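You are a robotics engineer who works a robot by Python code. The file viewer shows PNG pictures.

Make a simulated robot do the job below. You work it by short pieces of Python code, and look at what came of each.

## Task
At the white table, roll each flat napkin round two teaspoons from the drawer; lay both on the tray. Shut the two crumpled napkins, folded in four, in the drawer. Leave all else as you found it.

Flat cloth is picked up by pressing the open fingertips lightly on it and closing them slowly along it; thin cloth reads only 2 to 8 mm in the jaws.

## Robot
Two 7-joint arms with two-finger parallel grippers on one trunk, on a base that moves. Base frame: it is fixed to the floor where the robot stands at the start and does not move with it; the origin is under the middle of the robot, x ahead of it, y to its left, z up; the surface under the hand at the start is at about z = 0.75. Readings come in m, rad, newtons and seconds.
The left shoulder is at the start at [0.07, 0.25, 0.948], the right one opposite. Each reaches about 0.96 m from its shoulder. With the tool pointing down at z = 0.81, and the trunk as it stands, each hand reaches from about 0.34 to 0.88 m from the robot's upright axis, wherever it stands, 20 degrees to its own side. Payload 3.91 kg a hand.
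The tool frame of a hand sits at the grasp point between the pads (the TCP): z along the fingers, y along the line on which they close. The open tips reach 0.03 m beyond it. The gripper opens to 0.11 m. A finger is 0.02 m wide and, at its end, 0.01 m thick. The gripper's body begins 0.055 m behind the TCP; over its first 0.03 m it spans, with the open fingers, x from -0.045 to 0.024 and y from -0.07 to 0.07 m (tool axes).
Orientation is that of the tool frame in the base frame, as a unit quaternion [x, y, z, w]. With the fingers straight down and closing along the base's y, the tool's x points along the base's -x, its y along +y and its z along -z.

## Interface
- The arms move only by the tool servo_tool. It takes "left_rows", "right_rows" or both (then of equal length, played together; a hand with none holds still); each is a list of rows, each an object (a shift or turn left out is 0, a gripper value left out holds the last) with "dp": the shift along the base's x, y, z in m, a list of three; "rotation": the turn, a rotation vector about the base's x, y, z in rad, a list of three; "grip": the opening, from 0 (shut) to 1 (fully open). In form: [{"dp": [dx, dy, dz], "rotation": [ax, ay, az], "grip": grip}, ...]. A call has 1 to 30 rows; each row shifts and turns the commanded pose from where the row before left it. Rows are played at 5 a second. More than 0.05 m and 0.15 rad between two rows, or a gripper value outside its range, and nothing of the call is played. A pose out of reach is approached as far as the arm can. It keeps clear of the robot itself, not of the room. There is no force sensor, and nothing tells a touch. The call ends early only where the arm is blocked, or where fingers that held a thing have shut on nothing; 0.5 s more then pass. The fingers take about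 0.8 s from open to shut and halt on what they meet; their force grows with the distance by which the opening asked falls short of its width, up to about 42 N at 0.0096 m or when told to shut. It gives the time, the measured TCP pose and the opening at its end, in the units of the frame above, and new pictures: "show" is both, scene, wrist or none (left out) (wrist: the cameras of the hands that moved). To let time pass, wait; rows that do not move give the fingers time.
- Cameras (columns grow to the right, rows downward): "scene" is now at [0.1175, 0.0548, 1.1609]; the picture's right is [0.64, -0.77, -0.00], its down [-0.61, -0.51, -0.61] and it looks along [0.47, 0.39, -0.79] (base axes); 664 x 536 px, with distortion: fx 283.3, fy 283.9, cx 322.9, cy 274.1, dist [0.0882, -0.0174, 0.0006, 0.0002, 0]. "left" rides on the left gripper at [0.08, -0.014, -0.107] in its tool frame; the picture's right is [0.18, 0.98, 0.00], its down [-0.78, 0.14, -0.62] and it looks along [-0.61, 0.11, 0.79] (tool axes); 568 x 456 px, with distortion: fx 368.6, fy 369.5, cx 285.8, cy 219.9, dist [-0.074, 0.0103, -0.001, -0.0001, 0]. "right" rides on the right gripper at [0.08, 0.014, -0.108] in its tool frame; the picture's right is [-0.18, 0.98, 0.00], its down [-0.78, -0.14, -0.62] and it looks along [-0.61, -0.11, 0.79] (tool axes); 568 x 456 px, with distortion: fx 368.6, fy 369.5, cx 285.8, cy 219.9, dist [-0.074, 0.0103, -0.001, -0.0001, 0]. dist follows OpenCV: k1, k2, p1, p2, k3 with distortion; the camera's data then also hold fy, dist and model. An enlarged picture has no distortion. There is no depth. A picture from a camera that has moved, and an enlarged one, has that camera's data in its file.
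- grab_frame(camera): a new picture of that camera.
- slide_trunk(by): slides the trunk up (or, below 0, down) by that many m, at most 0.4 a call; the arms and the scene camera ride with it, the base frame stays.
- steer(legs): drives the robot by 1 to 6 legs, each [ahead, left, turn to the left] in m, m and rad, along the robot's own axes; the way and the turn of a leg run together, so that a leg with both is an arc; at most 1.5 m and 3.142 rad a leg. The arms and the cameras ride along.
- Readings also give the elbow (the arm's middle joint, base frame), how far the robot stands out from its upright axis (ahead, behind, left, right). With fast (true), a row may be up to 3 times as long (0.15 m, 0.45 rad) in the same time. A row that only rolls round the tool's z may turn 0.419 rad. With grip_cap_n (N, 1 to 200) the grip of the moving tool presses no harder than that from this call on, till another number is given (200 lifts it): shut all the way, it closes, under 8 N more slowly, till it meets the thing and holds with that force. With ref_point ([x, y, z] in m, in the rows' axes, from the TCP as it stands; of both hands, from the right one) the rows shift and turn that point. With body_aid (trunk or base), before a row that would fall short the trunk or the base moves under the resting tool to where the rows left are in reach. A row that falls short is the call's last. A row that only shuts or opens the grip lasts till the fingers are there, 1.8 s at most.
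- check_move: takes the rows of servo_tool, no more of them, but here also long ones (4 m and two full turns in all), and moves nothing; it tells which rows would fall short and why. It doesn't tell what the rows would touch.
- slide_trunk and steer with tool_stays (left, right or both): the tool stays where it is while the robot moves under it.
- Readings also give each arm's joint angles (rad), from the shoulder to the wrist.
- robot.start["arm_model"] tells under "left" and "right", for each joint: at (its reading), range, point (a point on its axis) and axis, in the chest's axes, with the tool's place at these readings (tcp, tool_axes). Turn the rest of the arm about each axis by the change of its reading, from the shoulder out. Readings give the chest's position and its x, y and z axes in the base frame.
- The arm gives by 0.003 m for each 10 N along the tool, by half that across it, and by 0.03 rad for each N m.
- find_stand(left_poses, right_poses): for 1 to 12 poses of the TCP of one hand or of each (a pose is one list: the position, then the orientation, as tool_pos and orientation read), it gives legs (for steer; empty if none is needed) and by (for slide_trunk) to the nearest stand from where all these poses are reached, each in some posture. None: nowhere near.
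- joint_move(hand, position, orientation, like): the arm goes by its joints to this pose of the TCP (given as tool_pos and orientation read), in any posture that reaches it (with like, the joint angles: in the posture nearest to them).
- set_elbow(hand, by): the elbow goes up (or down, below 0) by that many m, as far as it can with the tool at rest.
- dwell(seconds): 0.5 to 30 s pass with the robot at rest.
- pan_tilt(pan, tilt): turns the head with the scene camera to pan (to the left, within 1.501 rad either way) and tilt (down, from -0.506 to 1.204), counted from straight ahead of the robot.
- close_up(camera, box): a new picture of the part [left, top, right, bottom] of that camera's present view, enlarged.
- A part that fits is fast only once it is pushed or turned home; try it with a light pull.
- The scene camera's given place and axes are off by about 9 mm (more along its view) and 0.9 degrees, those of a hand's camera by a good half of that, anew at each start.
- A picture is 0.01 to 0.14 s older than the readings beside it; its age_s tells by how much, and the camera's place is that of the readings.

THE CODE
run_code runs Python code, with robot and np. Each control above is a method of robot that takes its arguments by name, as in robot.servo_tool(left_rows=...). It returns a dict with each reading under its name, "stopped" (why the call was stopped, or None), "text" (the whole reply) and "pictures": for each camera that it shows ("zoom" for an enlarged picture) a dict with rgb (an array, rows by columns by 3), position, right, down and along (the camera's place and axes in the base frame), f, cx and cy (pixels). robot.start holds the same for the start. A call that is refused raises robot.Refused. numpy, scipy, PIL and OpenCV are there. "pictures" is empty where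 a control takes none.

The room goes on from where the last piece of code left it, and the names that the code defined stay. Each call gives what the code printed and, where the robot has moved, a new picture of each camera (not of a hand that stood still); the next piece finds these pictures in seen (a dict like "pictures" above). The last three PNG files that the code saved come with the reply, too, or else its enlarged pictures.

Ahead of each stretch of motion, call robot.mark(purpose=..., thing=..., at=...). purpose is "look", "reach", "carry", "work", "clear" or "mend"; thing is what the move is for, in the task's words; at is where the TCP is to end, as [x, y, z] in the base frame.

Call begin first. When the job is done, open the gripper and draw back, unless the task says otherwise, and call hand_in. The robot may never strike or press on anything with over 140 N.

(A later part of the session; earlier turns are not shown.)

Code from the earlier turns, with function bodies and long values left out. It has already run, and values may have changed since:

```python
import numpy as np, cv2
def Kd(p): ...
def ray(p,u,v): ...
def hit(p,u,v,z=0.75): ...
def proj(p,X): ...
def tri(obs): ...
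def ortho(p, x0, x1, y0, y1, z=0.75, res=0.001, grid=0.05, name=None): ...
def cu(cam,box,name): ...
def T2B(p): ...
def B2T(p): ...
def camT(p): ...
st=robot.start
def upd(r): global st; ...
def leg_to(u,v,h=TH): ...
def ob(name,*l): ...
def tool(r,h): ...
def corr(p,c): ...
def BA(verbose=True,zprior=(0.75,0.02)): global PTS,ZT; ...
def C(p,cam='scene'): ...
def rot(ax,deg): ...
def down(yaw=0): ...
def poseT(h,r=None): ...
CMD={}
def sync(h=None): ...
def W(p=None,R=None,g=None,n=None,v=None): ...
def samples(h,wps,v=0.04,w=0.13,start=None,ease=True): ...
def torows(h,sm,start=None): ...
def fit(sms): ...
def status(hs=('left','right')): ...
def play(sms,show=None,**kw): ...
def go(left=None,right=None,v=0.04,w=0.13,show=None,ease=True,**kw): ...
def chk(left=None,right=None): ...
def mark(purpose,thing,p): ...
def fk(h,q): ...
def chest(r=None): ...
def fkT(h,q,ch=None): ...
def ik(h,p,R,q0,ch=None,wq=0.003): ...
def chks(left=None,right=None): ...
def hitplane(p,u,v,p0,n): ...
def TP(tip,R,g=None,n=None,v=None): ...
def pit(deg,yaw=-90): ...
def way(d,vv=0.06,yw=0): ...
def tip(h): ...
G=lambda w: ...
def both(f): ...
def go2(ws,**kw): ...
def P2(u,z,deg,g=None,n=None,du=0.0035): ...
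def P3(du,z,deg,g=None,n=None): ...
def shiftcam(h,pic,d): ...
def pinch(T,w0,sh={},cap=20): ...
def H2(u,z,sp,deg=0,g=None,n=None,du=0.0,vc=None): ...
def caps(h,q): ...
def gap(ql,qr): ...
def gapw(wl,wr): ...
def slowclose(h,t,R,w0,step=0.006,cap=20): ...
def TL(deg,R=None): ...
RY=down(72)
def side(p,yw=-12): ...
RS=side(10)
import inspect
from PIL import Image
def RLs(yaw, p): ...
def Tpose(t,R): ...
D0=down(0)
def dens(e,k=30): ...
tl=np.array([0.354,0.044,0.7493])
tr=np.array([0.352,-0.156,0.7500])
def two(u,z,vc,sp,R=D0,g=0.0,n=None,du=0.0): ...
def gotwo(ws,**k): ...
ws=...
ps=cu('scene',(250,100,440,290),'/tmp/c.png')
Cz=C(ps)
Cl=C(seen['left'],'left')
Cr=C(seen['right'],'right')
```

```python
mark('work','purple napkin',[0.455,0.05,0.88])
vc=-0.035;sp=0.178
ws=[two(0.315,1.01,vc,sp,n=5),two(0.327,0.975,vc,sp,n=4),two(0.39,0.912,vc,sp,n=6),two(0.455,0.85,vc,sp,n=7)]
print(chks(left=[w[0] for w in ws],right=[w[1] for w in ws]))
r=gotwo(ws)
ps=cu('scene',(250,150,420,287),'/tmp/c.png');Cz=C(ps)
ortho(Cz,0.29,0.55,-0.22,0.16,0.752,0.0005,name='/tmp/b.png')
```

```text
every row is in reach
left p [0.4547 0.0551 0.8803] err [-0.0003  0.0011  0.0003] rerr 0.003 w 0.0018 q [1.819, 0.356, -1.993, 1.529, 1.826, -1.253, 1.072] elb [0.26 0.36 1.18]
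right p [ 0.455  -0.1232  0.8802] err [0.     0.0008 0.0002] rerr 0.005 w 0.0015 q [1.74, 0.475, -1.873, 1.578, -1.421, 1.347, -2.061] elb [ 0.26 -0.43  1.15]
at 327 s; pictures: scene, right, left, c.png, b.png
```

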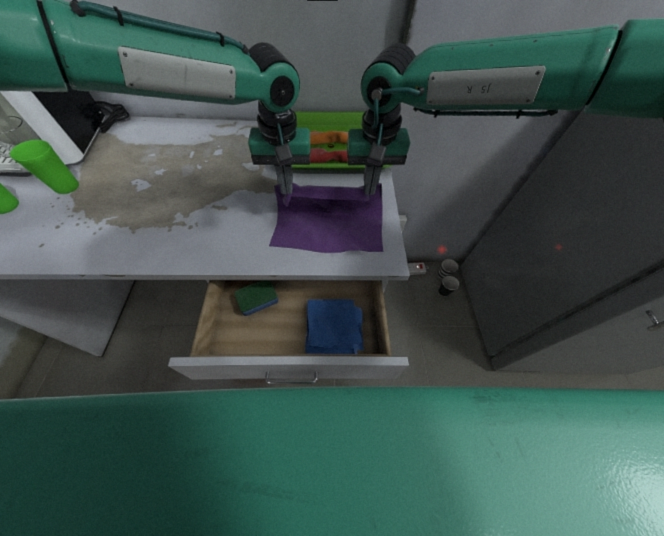

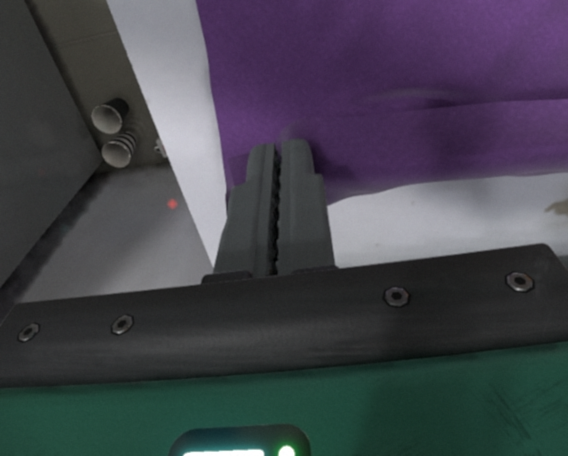

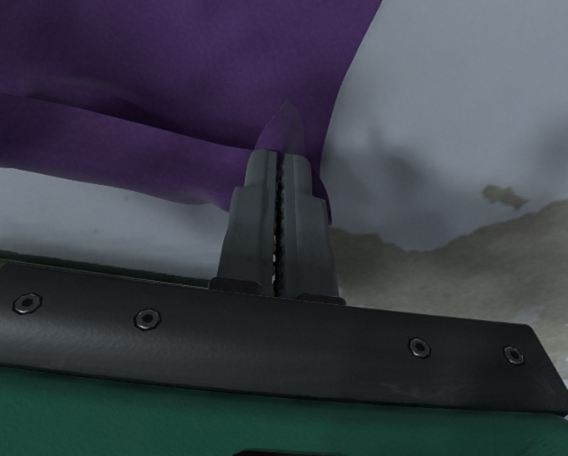

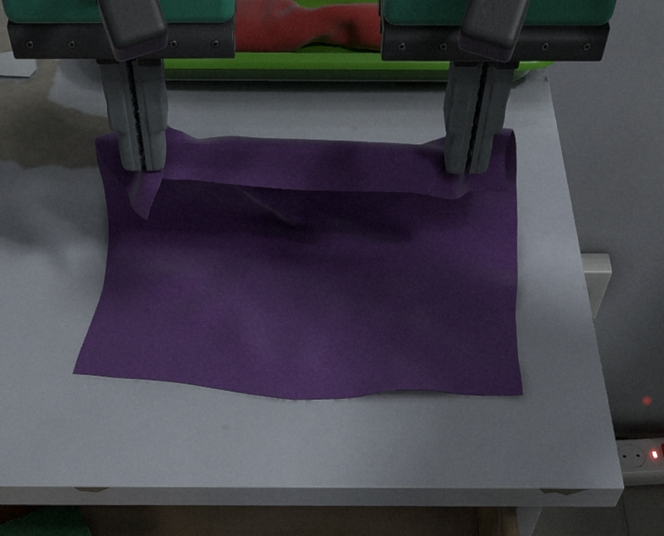

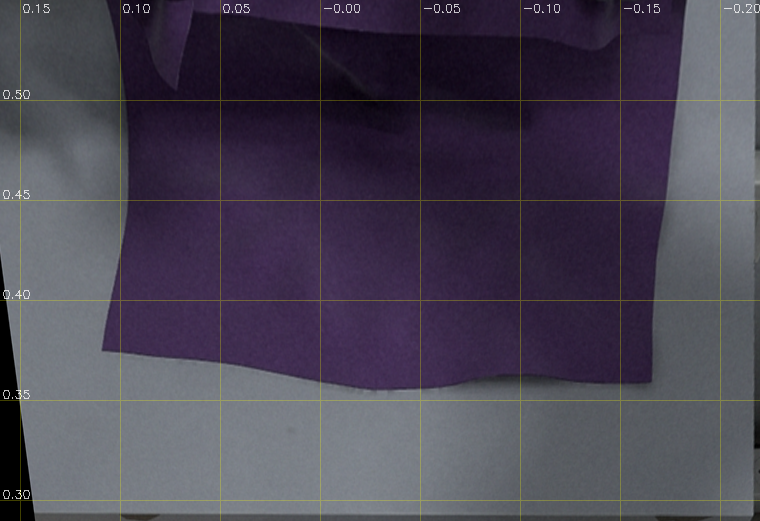

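```python
mark('work','purple napkin',[0.384,0.058,0.783])
vc=-0.031
ws=[two(0.42,0.822,vc,sp,n=4,du=0.003),two(0.39,0.788,vc,sp,n=4,du=0.005),two(0.379,0.763,vc,sp,n=4,du=0.006)]
r=gotwo(ws,show='both')
Cl=C(r['pictures']['left'],'left');Cr=C(r['pictures']['right'],'right')
ortho(Cl,0.33,0.44,0.0,0.13,0.753,0.0002,grid=0.01,name='/tmp/a.png')
ortho(Cr,0.33,0.44,-0.19,-0.06,0.753,0.0002,grid=0.01,name='/tmp/b.png')
ps=cu('scene',(260,175,400,275),'/tmp/c.png');Cz=C(ps)
```

```text
left p [0.3857 0.0586 0.7932] err [0.0007 0.0006 0.0002] rerr 0.002 w 0.0018 q [1.742, 0.389, -2.086, 1.735, 1.662, -1.101, 1.272] elb [0.26 0.37 1.15]
right p [ 0.3725 -0.1186  0.7933] err [-0.0005  0.0014  0.0003] rerr 0.008 w 0.0015 q [1.653, 0.515, -1.967, 1.815, -1.588, 1.208, -1.836] elb [ 0.26 -0.45  1.12]
at 330 s; pictures: scene, right, left, a.png, b.png, c.png
```

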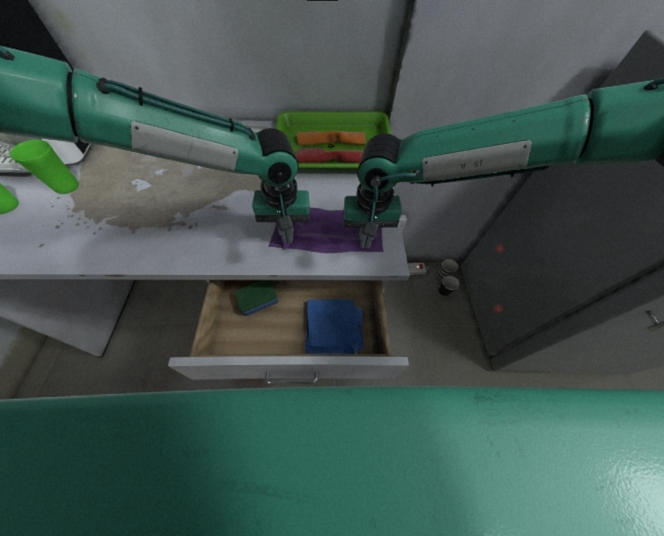

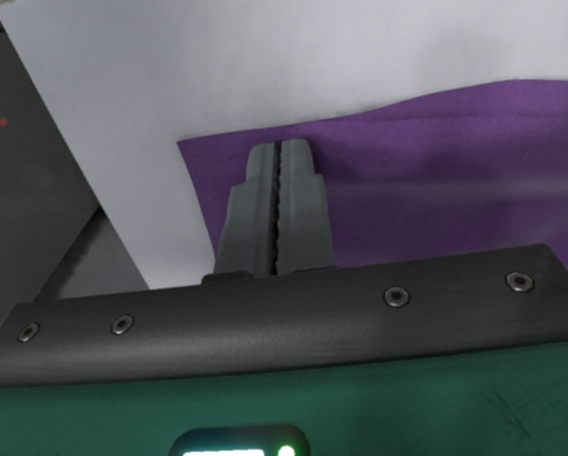

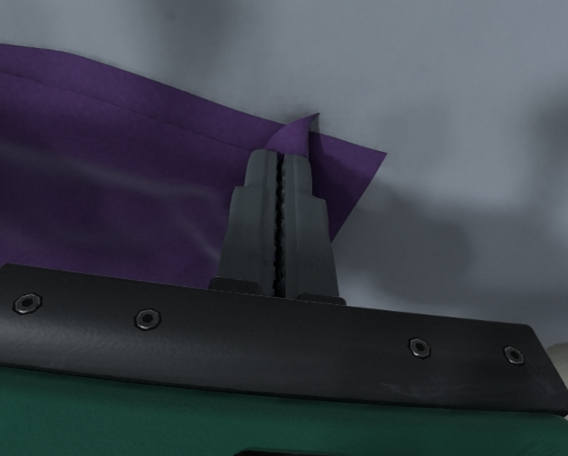

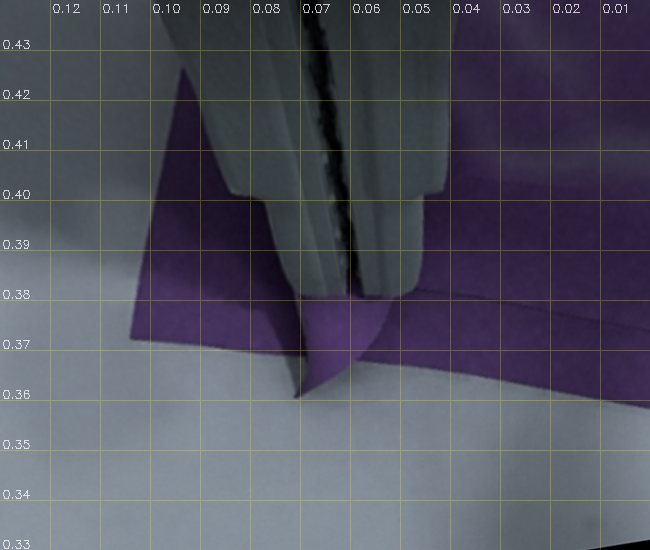

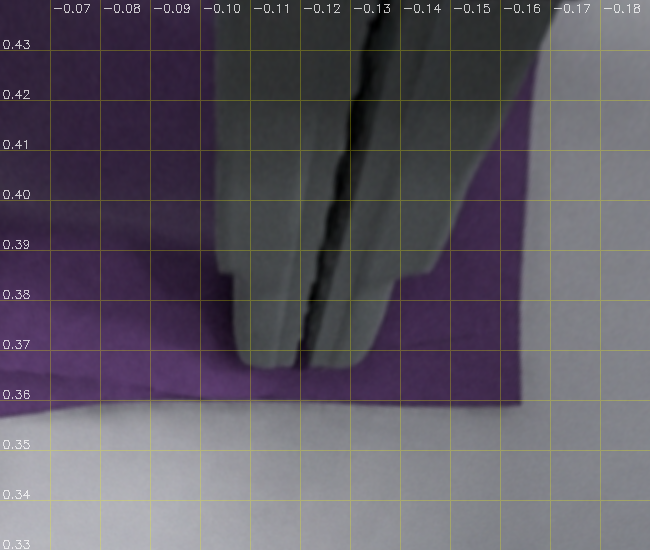

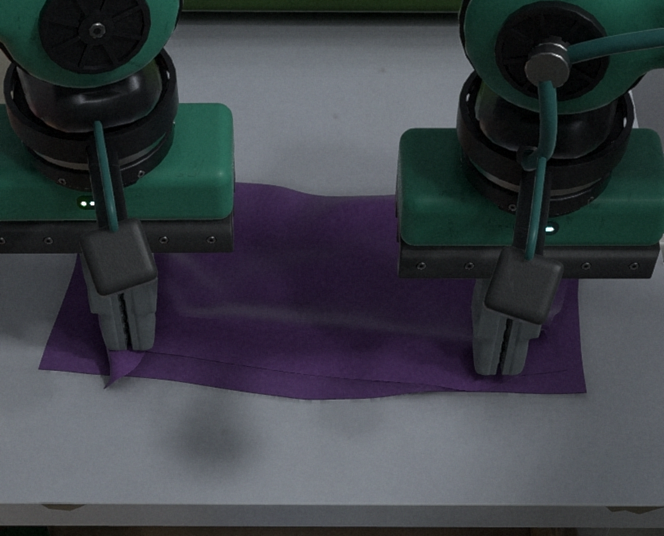

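```python
tl=np.array([0.376,0.058,0.7524]);tr=np.array([0.370,-0.120,0.7530])
mark('work','purple napkin',[0.376,0.075,0.783])
L=[TP(tl+[0,0,0.005],D0,0.0,n=2),TP(tl,D0,0.0,n=2),TP(tl+[0,0.006,0],D0,G(0.014),n=2),TP(tl+[0,0.016,0],D0,G(0.034),n=4),TP(tl+[0,0.016,0.001],D0,G(0.034),n=1)]
Rr=[TP(tr+[0,0,0.005],D0,0.0,n=2),TP(tr,D0,0.0,n=2),TP(tr+[0,-0.006,0],D0,G(0.014),n=2),TP(tr+[0,-0.016,0],D0,G(0.034),n=4),TP(tr+[0,-0.016,0.001],D0,G(0.034),n=1)]
go(left=L,right=Rr)
mark('clear','purple napkin',[0.376,0.085,0.83])
r=go(left=[TP(tl+[0,0.017,0.012],D0,n=2),TP(tl+[0.005,0.035,0.06],D0,n=2)],right=[TP(tr+[0,-0.017,0.012],D0,n=2),TP(tr+[0.01,-0.012,0.06],D0,n=2)],show='both')
Cl=C(r['pictures']['left'],'left');Cr=C(r['pictures']['right'],'right')
ps=cu('scene',(260,175,400,275),'/tmp/c.png');Cz=C(ps)
```

```text
left p [0.3766 0.0748 0.7836] err [0.0006 0.0008 0.0002] rerr 0.006 w 0.0334 q [1.74, 0.424, -2.112, 1.773, 1.639, -1.077, 1.278] elb [0.26 0.38 1.15]
right p [ 0.3698 -0.1352  0.7842] err [-0.0002  0.0008  0.0002] rerr 0.005 w 0.0343 q [1.653, 0.548, -1.997, 1.834, -1.606, 1.18, -1.847] elb [ 0.25 -0.46  1.12]
left p [0.382  0.0935 0.8425] err [0.001  0.0005 0.0001] rerr 0.006 w 0.0334 q [1.84, 0.487, -2.079, 1.812, 1.728, -1.148, 1.218] elb [0.24 0.41 1.18]
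right p [ 0.3808 -0.1313  0.8437] err [0.0008 0.0007 0.0007] rerr 0.007 w 0.0343 q [1.735, 0.555, -1.936, 1.834, -1.51, 1.264, -1.88] elb [ 0.25 -0.46  1.15]
at 334 s; pictures: scene, right, left, c.png
```

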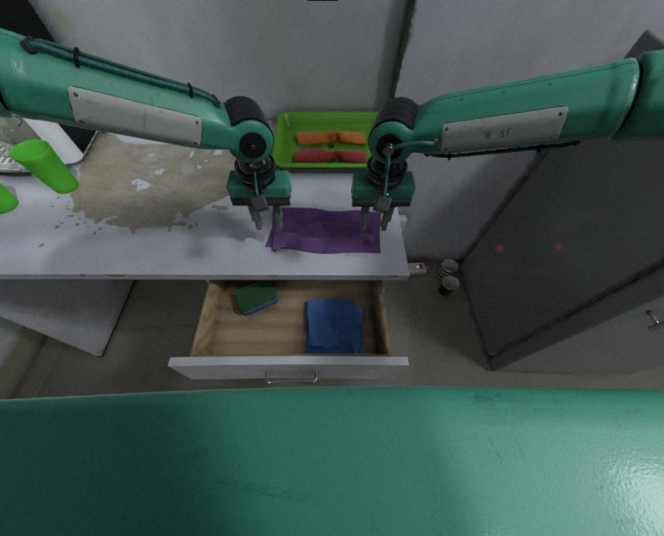

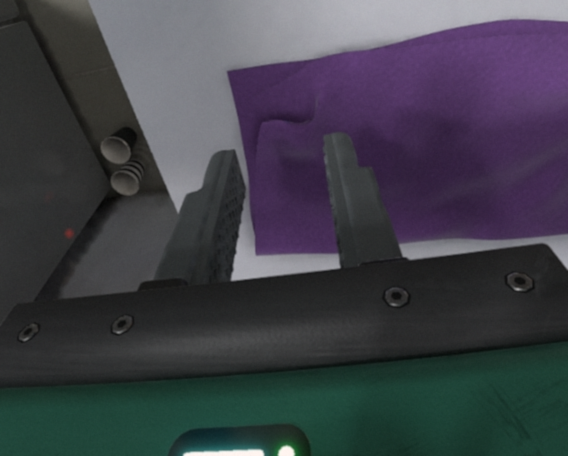

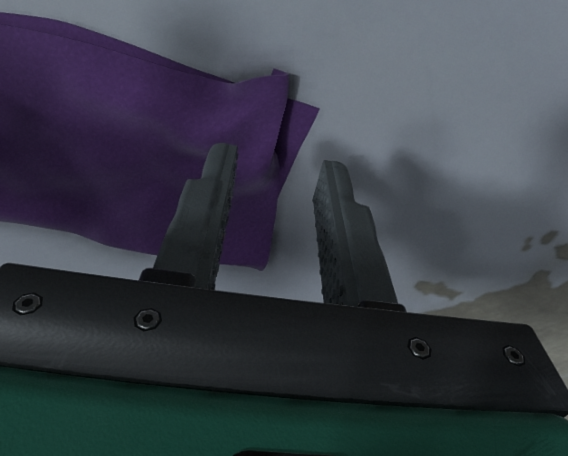

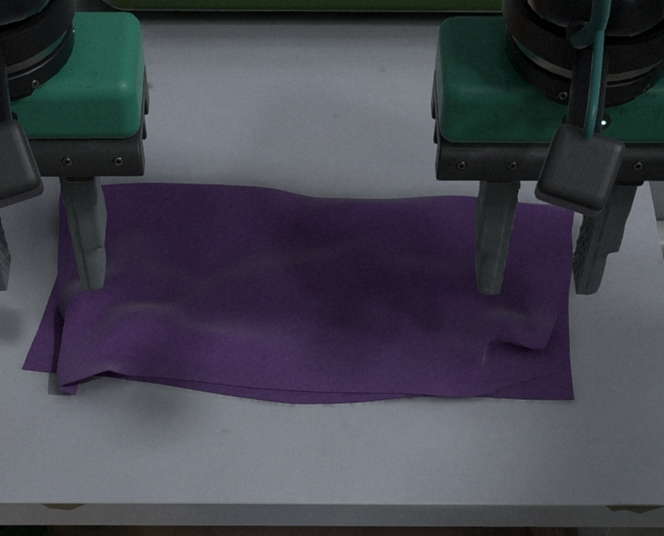

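```python
def bright(n,k=1.7):
    im=np.array(Image.open(n)).astype(float)/255
    Image.fromarray((np.clip(im*k,0,1)**0.8*255).astype(np.uint8)).save(n)
pl=cu('left',(180,30,360,175),'/tmp/a.png');Clz=C(pl,'left');bright('/tmp/a.png',2)
pr=cu('right',(210,30,390,175),'/tmp/b.png');Crz=C(pr,'right');bright('/tmp/b.png',1.4)
ps=cu('scene',(260,195,390,265),'/tmp/c.png');Cz=C(ps);bright('/tmp/c.png',2)
```

```text
at 334 s; pictures: a.png, b.png, c.png
```

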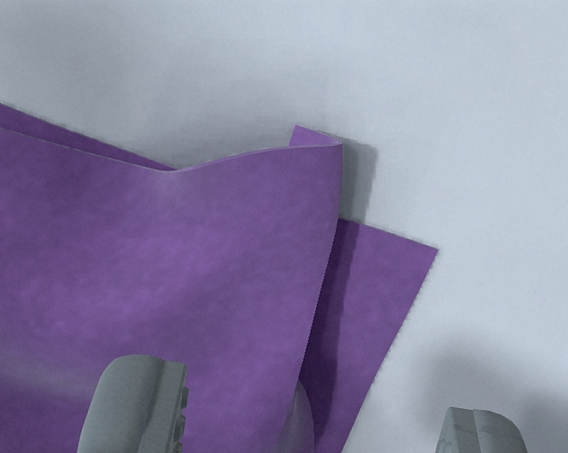

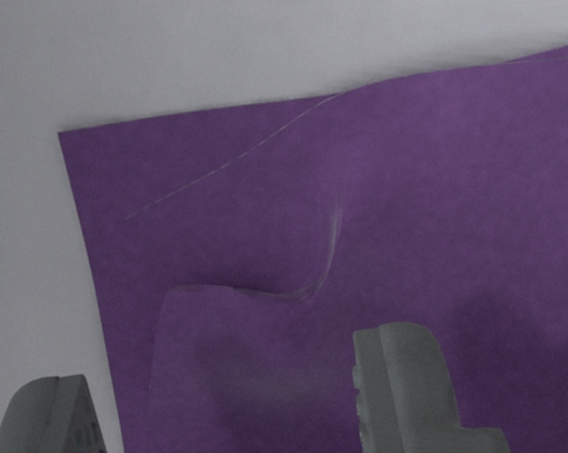

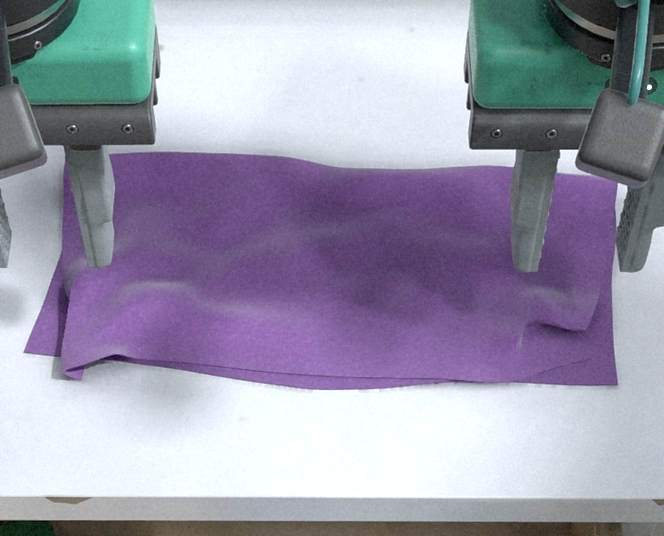

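```python
ortho(Cz,0.32,0.54,-0.2,0.14,0.754,0.0004,grid=0.02,name='/tmp/a.png');bright('/tmp/a.png',1.6)
for nm,c_,px in [('Lfar',Cl,(264,270)),('Lnear',Cl,(319,108)),('Rfar',Cr,(256,255)),('Rnear',Cr,(228,70))]:
    print(nm,hit(c_,*px,0.755 if 'far' in nm else 0.752))
```

```text
Lfar [0.4978 0.1024 0.755 ]
Lnear [0.373  0.1133 0.752 ]
Rfar [ 0.4829 -0.1711  0.755 ]
Rnear [ 0.3547 -0.1567  0.752 ]
at 334 s; pictures: a.png
```

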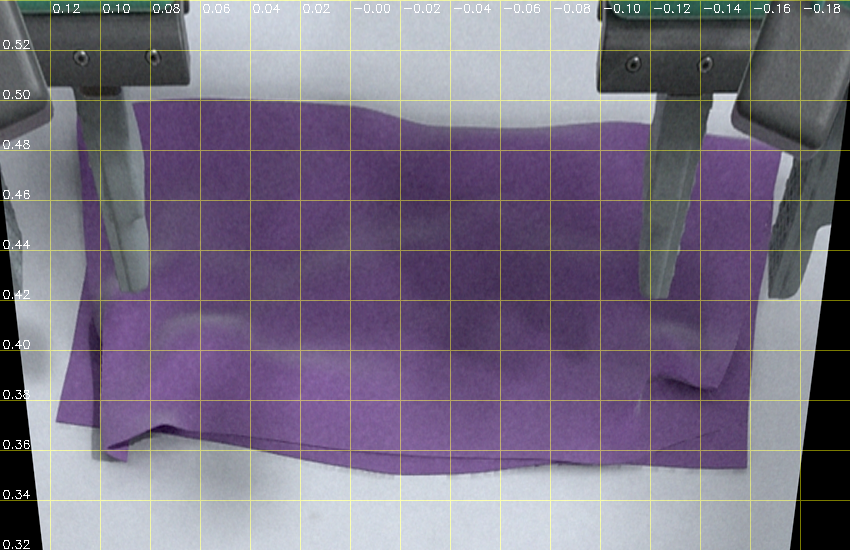

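```python
Rp=down(-4);tc=np.array([0.422,-0.0275,0.7512]);w0=0.058
mark('reach','purple napkin',[0.422,-0.0275,0.781])
Rr=[TP([0.41,-0.06,0.80],Rp,G(w0),n=4),TP(tc+[0,0,0.018],Rp,G(w0),n=3),TP(tc+[0,0,0.005],Rp,G(w0),n=2),TP(tc,Rp,G(w0),n=2)]
ww=list(np.arange(w0-0.005,0.0125,-0.005))+[0,0,0]
Rr+=[TP(tc+Rp[:,0]*0.0008*(i+1)/len(ww),Rp,G(w),n=1) for i,w in enumerate(ww)]
L=[TP([0.37,0.19,0.88],RLs(-25,88),G(0.05),n=5),TP([0.35,0.20,0.93],RLs(-65,65),G(0.06),n=6),TP([0.345,0.17,0.955],RLs(-92,35),n=6),TP([0.34,0.125,0.957],RS,n=6)]
print(chks(left=L,right=Rr[:4]))
r=go(left=L,right=Rr,grip_cap_n=20)
ps=cu('scene',(260,175,400,275),'/tmp/c.png');Cz=C(ps);bright('/tmp/c.png',1.6)
ortho(Cz,0.32,0.54,-0.2,0.14,0.754,0.0004,grid=0.02,name='/tmp/a.png');bright('/tmp/a.png',1.6)
```

```text
every row is in reach
left p [0.3462 0.1546 0.9621] err [ 0.      0.0007 -0.0001] rerr 0.007 w 0.0595 q [1.189, 1.044, -1.33, 1.803, 2.763, -1.051, -1.527] elb [0.09 0.57 1.02]
right p [ 0.4202 -0.0261  0.7823] err [-0.001   0.0014  0.0011] rerr 0.003 w 0.0019 q [1.606, 0.262, -1.937, 1.524, -1.518, 1.215, -1.812] elb [ 0.29 -0.35  1.1 ]
at 340 s; pictures: scene, right, left, c.png, a.png
```

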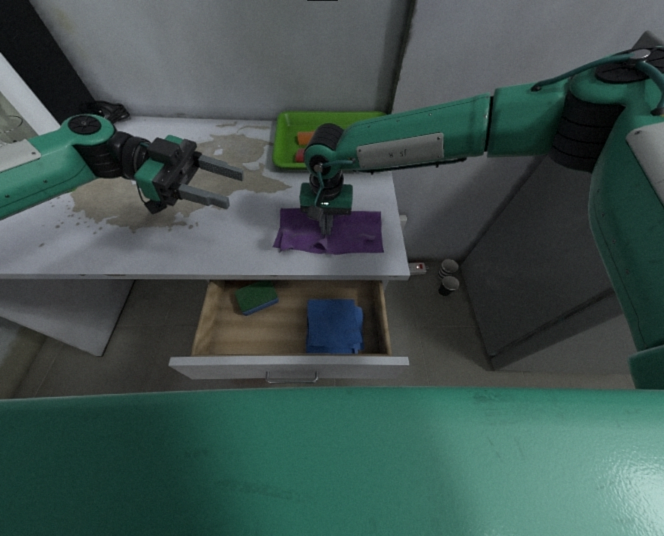

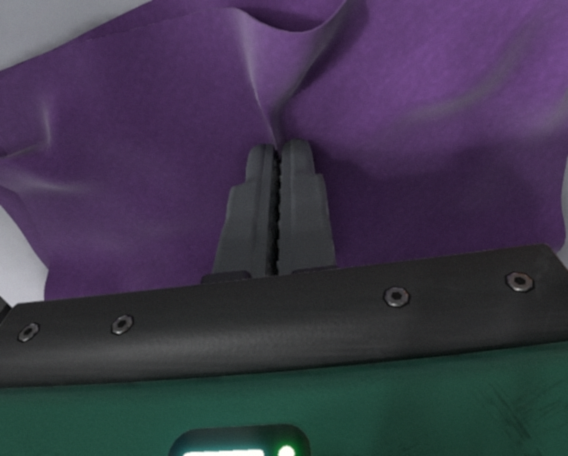

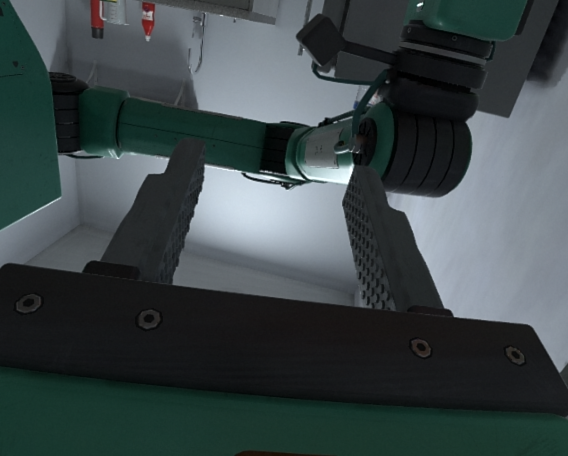

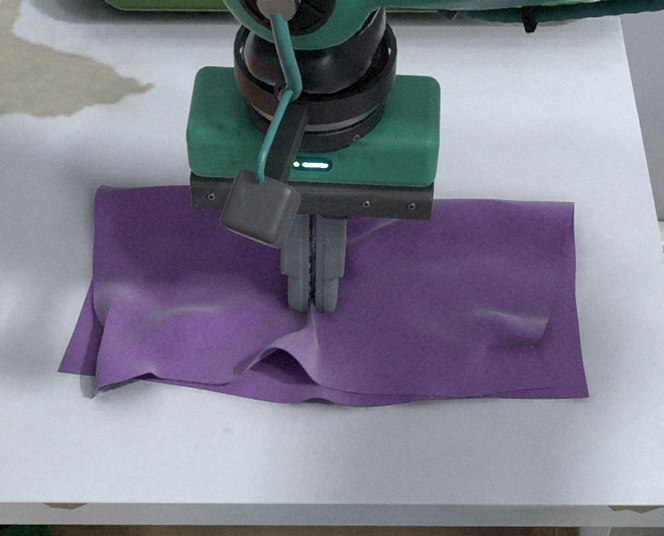

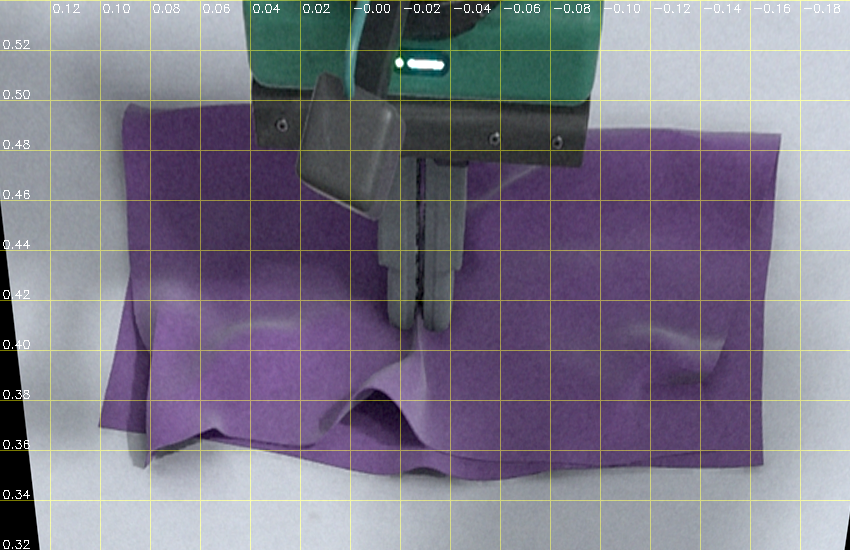

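```python
mark('work','purple napkin',[0.315,-0.005,1.02])
Rr=[TP(tc+[0,0,0.02],Rp,0.0,n=2),TP([0.418,-0.027,0.85],Rp,n=4),TP([0.40,-0.024,0.93],down(8),n=4),TP([0.35,-0.014,0.98],down(42),n=6),TP([0.315,-0.005,0.99],RY,n=6)]
print(chks(right=Rr))
r=go(right=Rr)
ps=cu('scene',(250,150,390,263),'/tmp/c.png');Cz=C(ps);bright('/tmp/c.png',1.6)
pl=robot.grab_frame(camera='left')['pictures']['left'];Image.fromarray(pl['rgb']).save('/tmp/a.png');bright('/tmp/a.png',1.5);Cl=C(pl,'left')
```

```text
every row is in reach
right p [ 0.315  -0.004   1.0209] err [-0.      0.001   0.0009] rerr 0.003 w 0.0019 q [1.871, 0.321, -1.6, 1.826, -1.281, 1.566, -2.887] elb [ 0.27 -0.37  1.21]
at 346 s; pictures: scene, right, c.png, a.png
```

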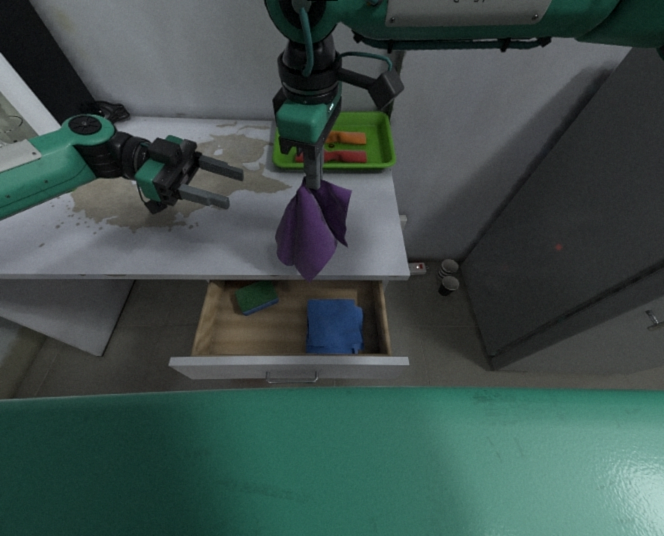

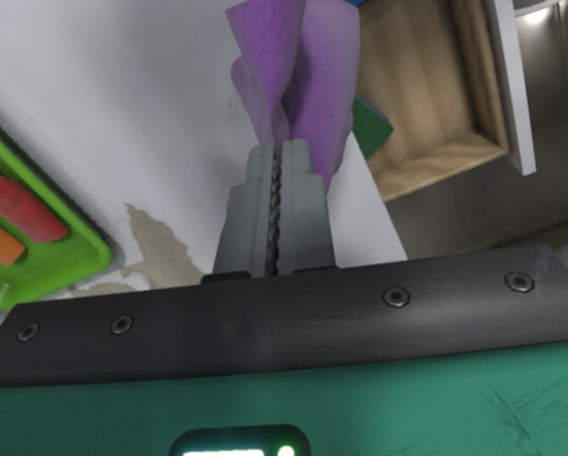

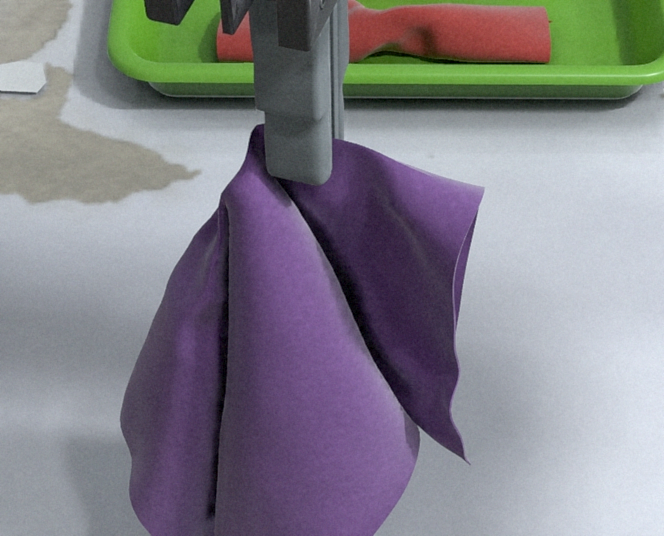

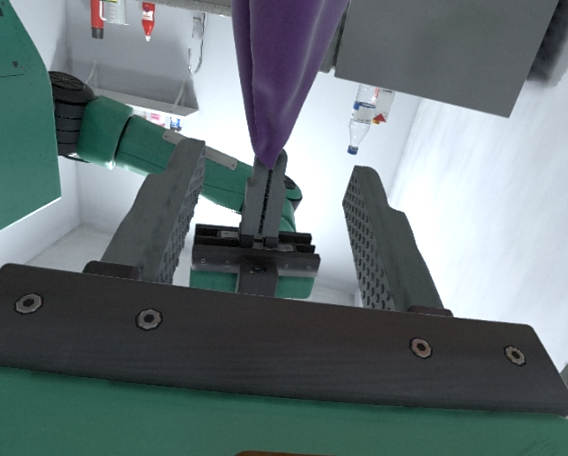

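```python
ps=cu('scene',(245,170,385,283),'/tmp/c.png');Cz=C(ps);bright('/tmp/c.png',1.8)
pr=cu('right',(170,0,430,210),'/tmp/b.png');bright('/tmp/b.png',1.2)
pl=cu('left',(160,0,400,193),'/tmp/a.png');bright('/tmp/a.png',2)
```

```text
at 346 s; pictures: c.png, b.png, a.png
```

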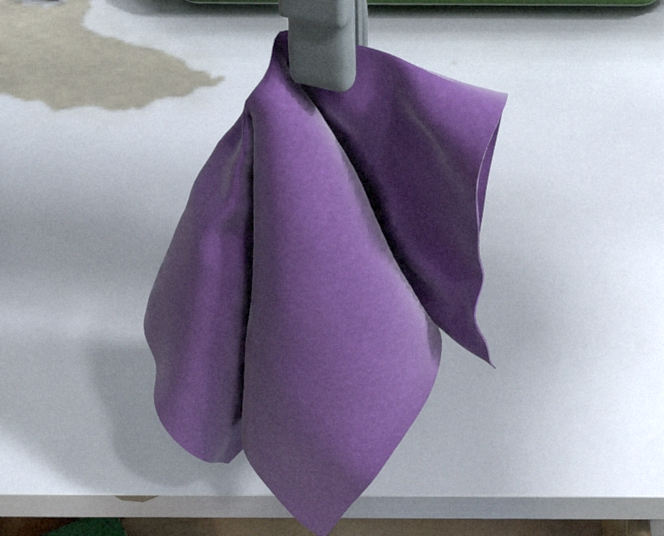

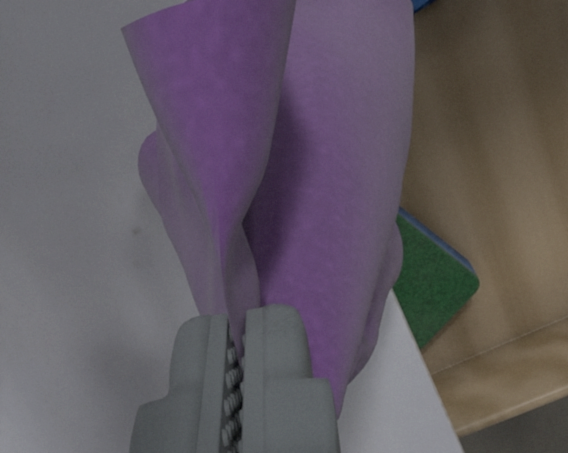

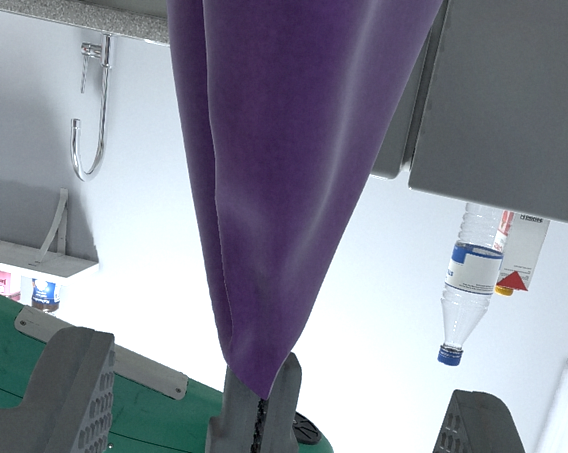

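```python
mark('mend','purple napkin',[0.325,-0.005,1.05])
Rr=[TP([0.318,-0.008,1.005],down(55),n=3),TP([0.325,-0.012,1.02],down(-15),n=10),TP([0.325,-0.012,1.02],down(-85),n=10),TP([0.325,-0.012,1.02],down(-102),n=4)]
print(chks(right=Rr))
q=np.array(st['right_joint angles']);q,e=ik('right',Rr[1]['p'],Rr[1]['R'],q);q,e=ik('right',Rr[-1]['p'],Rr[-1]['R'],q);print(q.round(2),e,gap(np.array(st['left_joint angles']),q))
r=go(right=Rr)
ps=cu('scene',(235,140,405,277),'/tmp/c.png');Cz=C(ps);bright('/tmp/c.png',1.8)
pl=robot.grab_frame(camera='left')['pictures']['left'];Image.fromarray(pl['rgb']).save('/tmp/a.png');bright('/tmp/a.png',1.5);Cl=C(pl,'left')
```

```text
every row is in reach
[ 2.31  0.23 -2.06  1.78 -0.88  1.23 -0.11] 5.815189253649706e-05 (np.float64(0.129), 5, 5)
right p [ 0.3244 -0.0117  1.0507] err [-0.0006  0.0003  0.0007] rerr 0.006 w 0.0019 q [2.229, 0.274, -1.951, 1.784, -0.969, 1.306, -0.045] elb [ 0.21 -0.36  1.33]
at 352 s; pictures: scene, right, c.png, a.png
```

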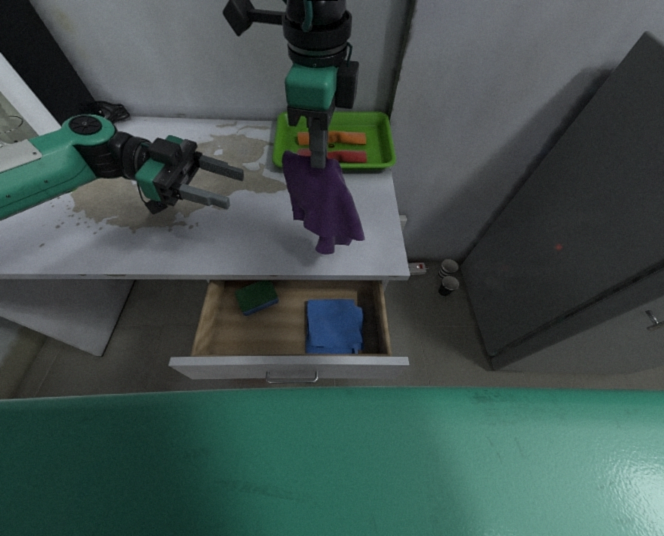

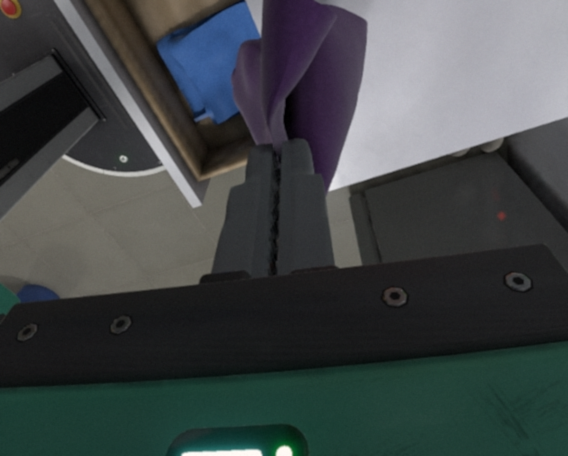

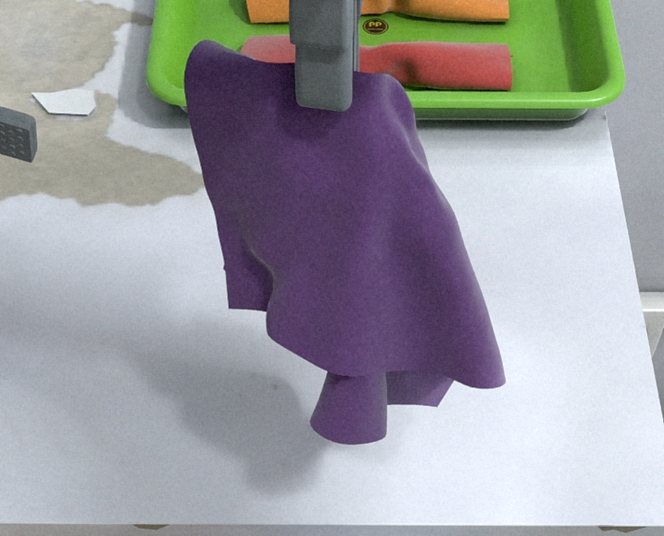

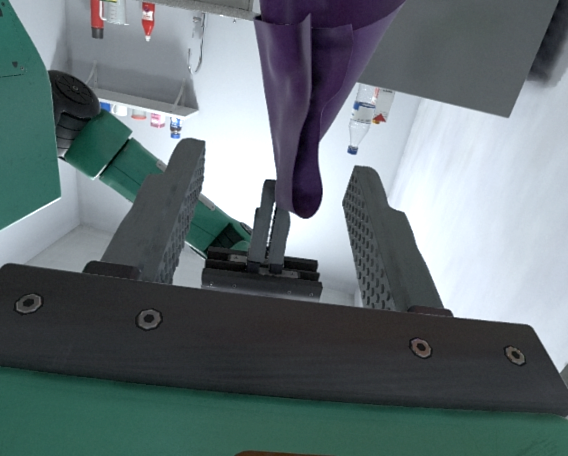

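```python
pl=cu('left',(180,0,460,225),'/tmp/a.png');Clz=C(pl,'left');bright('/tmp/a.png',2.6)
ps=cu('scene',(262,140,372,262),'/tmp/c.png');Cz=C(ps);bright('/tmp/c.png',2.4)
```

```text
at 353 s; pictures: a.png, c.png
```

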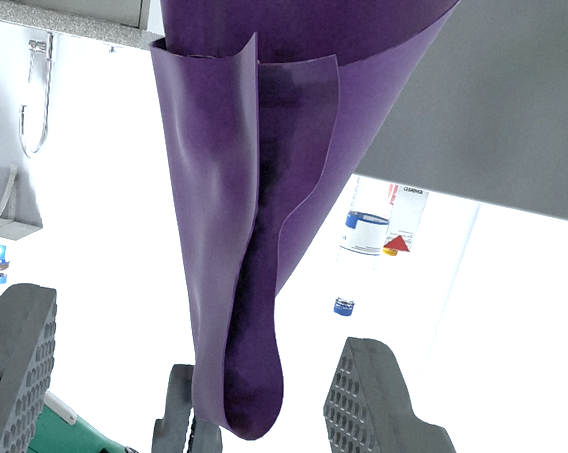

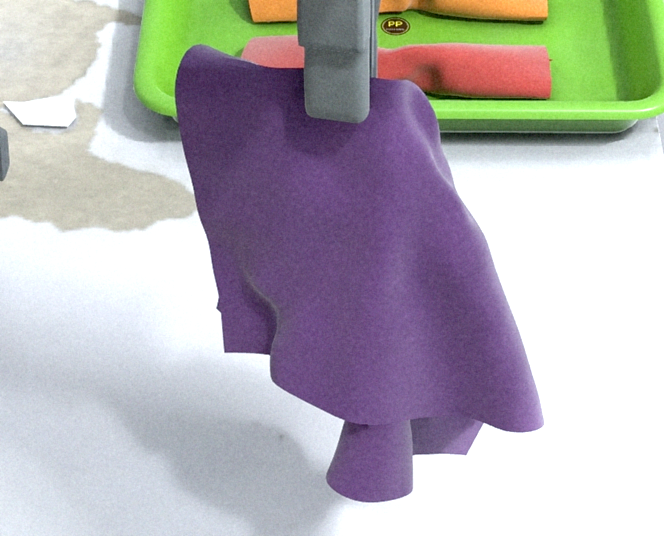

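```python
print('near corner',tri([(Cz,217,308),(Clz,256,33)]),'alt',tri([(Cz,225,352),(Clz,256,33)]))
print('far corner',tri([(Cz,225,352),(Clz,337,56)]),'alt',tri([(Cz,217,308),(Clz,337,56)]))
print('beak',tri([(Cz,195,45),(Clz,250,440)]))
print('bulge',tri([(Cz,272,380),(Clz,150,44)]))
es=dens([(195,45),(180,62),(175,100),(183,160),(197,215),(212,265),(219,300),(225,352)])
for nm,e in [('near',[(228,425),(224,380),(230,320),(240,265),(255,215),(259,170),(258,100)]),('far',[(283,390),(277,340),(276,270),(283,220),(315,190),(335,120)])]:
    for px in e:
        b=min((sum(tri([(Cz,*s),(Clz,*px)])[1]),i) for i,s in enumerate(es[::3]))
        print(nm,px,tri([(Cz,*es[::3][b[1]]),(Clz,*px)])[0].round(3),round(b[0],4))
print(tip('right'),tip('left'))
```

```text
near corner (array([0.3341, 0.0415, 0.8985]), [0.0092, 0.0092]) alt (array([0.327 , 0.0373, 0.8922]), [0.0003, 0.0003])
far corner (array([0.3441, 0.0383, 0.8873]), [0.009, 0.009]) alt (array([0.3511, 0.0419, 0.8937]), [0.0003, 0.0003])
beak (array([0.3533, 0.0382, 1.0191]), [0.0014, 0.0014])
bulge (array([0.2952, 0.0167, 0.9036]), [0.0052, 0.0052])
near (228, 425) [0.344 0.046 1.01 ] 0.0002
near (224, 380) [0.34  0.046 0.994] 0.0004
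near (230, 320) [0.337 0.045 0.974] 0.0
near (240, 265) [0.336 0.043 0.956] 0.0
near (255, 215) [0.338 0.041 0.94 ] 0.0008
near (259, 170) [0.336 0.039 0.927] 0.0002
near (258, 100) [0.331 0.038 0.909] 0.0004
far (283, 390) [0.359 0.049 0.991] 0.0006
far (277, 340) [0.354 0.048 0.976] 0.0006
far (276, 270) [0.348 0.045 0.954] 0.0006
far (283, 220) [0.347 0.043 0.939] 0.0004
far (315, 190) [0.354 0.044 0.929] 0.0002
far (335, 120) [0.354 0.042 0.909] 0.0004
[ 0.3242 -0.0117  1.0207] [0.3404 0.1253 0.9569]
at 353 s; pictures: none, as the robot has not moved
```

```python
tg=np.array([0.334,0.009,0.951])
mark('mend','purple napkin',tg-0.03*RS[:,2])
L=[TP(tg-0.06*RS[:,2],RS,G(0.06),n=3),TP(tg,RS,G(0.055),n=4)]
print(chks(left=L))
go(left=L)
slowclose('left',tg,RS,0.055,step=0.009)
ps=cu('scene',(235,140,385,262),'/tmp/c.png');Cz=C(ps);bright('/tmp/c.png',2.2)
```

```text
every row is in reach
left p [0.341  0.0372 0.9565] err [ 0.0008 -0.0007  0.0003] rerr 0.008 w 0.0565 q [1.021, 0.794, -1.131, 1.852, 2.457, -0.892, -1.262] elb [0.14 0.51 0.95]
left p [0.3406 0.0377 0.9561] err [ 0.0004 -0.0003  0.0005] rerr 0.006 w 0.0163 q [1.031, 0.799, -1.147, 1.854, 2.468, -0.885, -1.276] elb [0.14 0.51 0.95]
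at 357 s; pictures: scene, left, c.png
```

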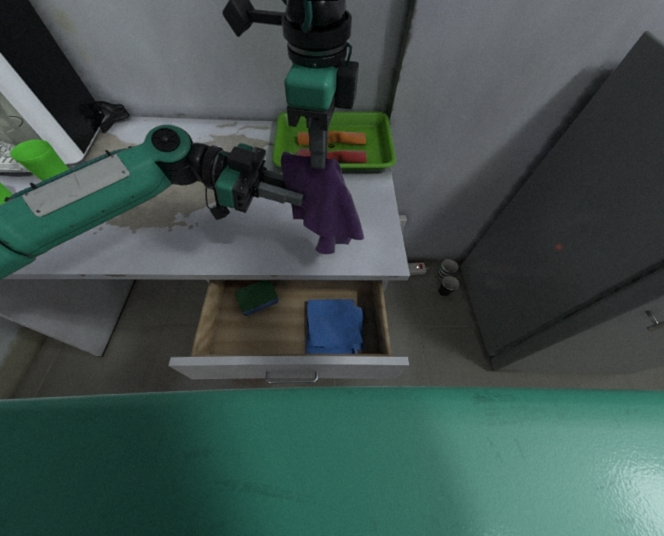

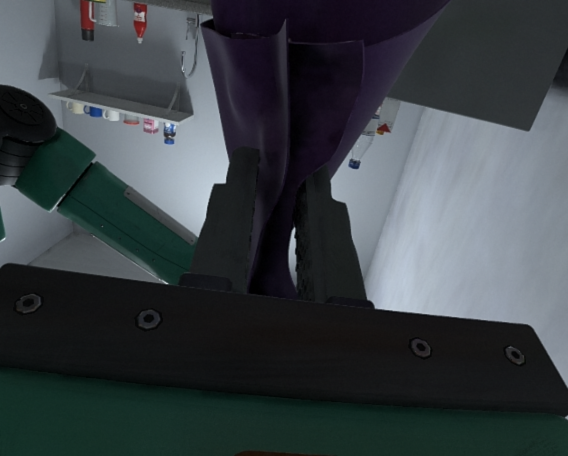

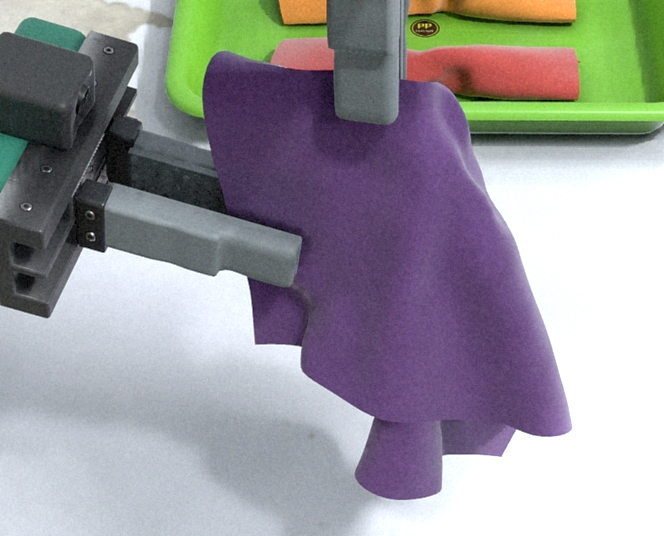

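```python
r=robot.grab_frame(camera='left');print({k:v for k,v in r.items() if 'width' in k or k=='time_s'})
Image.fromarray(r['pictures']['left']['rgb']).save('/tmp/a.png');bright('/tmp/a.png',2)
ps=cu('scene',(235,140,385,262),'/tmp/c.png');Cz=C(ps);bright('/tmp/c.png',2.2)
```

```text
{}
at 358 s; pictures: a.png, c.png
```

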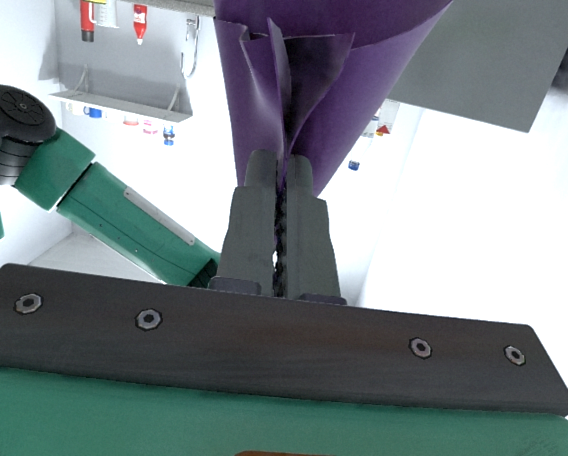

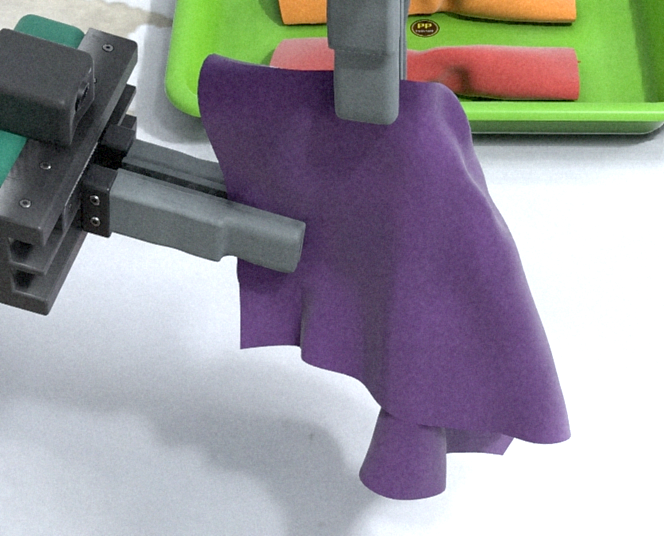

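```python
tr=tip('right');tl=tg.copy();RR=CMD['right'][1]
mark('mend','purple napkin',[0.32,0.0,1.07])
dz=np.array([0,0,0.06])
Rr=[TP(tr+dz*0.9,RR,0.0,n=4),TP(tr+dz,RR,G(0.03),n=1),TP(tr+dz+[0,0,0.008],RR,G(0.03),n=2),TP(tr+[0,-0.03,0.10],RR,n=2),TP([0.36,-0.17,1.11],RR,n=4),TP([0.40,-0.29,1.06],down(-90),n=5)]
L=[TP(tl+dz*0.9,RS,0.0,n=4),TP(tl+dz,RS,n=3),TP(tl+dz+[0,0,0.002],RLs(-102,15),n=2),TP([0.332,0.006,1.02],RLs(-100,42),n=4),TP([0.325,0.004,1.032],RLs(-95,72),n=5),TP([0.315,0.004,1.04],RLs(-80,98),n=5)]
print(chks(left=L,right=Rr))
r=go(left=L,right=Rr)
ps=cu('scene',(235,115,405,277),'/tmp/c.png');Cz=C(ps);bright('/tmp/c.png',2.0)
```

```text
every row is in reach
left p [ 0.316  -0.0009  1.0699] err [ 0.0003 -0.0008  0.0002] rerr 0.003 w 0.0022 q [2.033, 0.309, -1.677, 1.765, 2.011, -1.665, 0.016] elb [0.24 0.34 1.27]
right p [ 0.3995 -0.2899  1.09  ] err [-0.0005  0.0001  0.    ] rerr 0.007 w 0.0298 q [2.255, 0.819, -2.023, 1.731, -1.119, 1.578, -0.744] elb [ 0.13 -0.55  1.27]
at 364 s; pictures: scene, right, left, c.png
```

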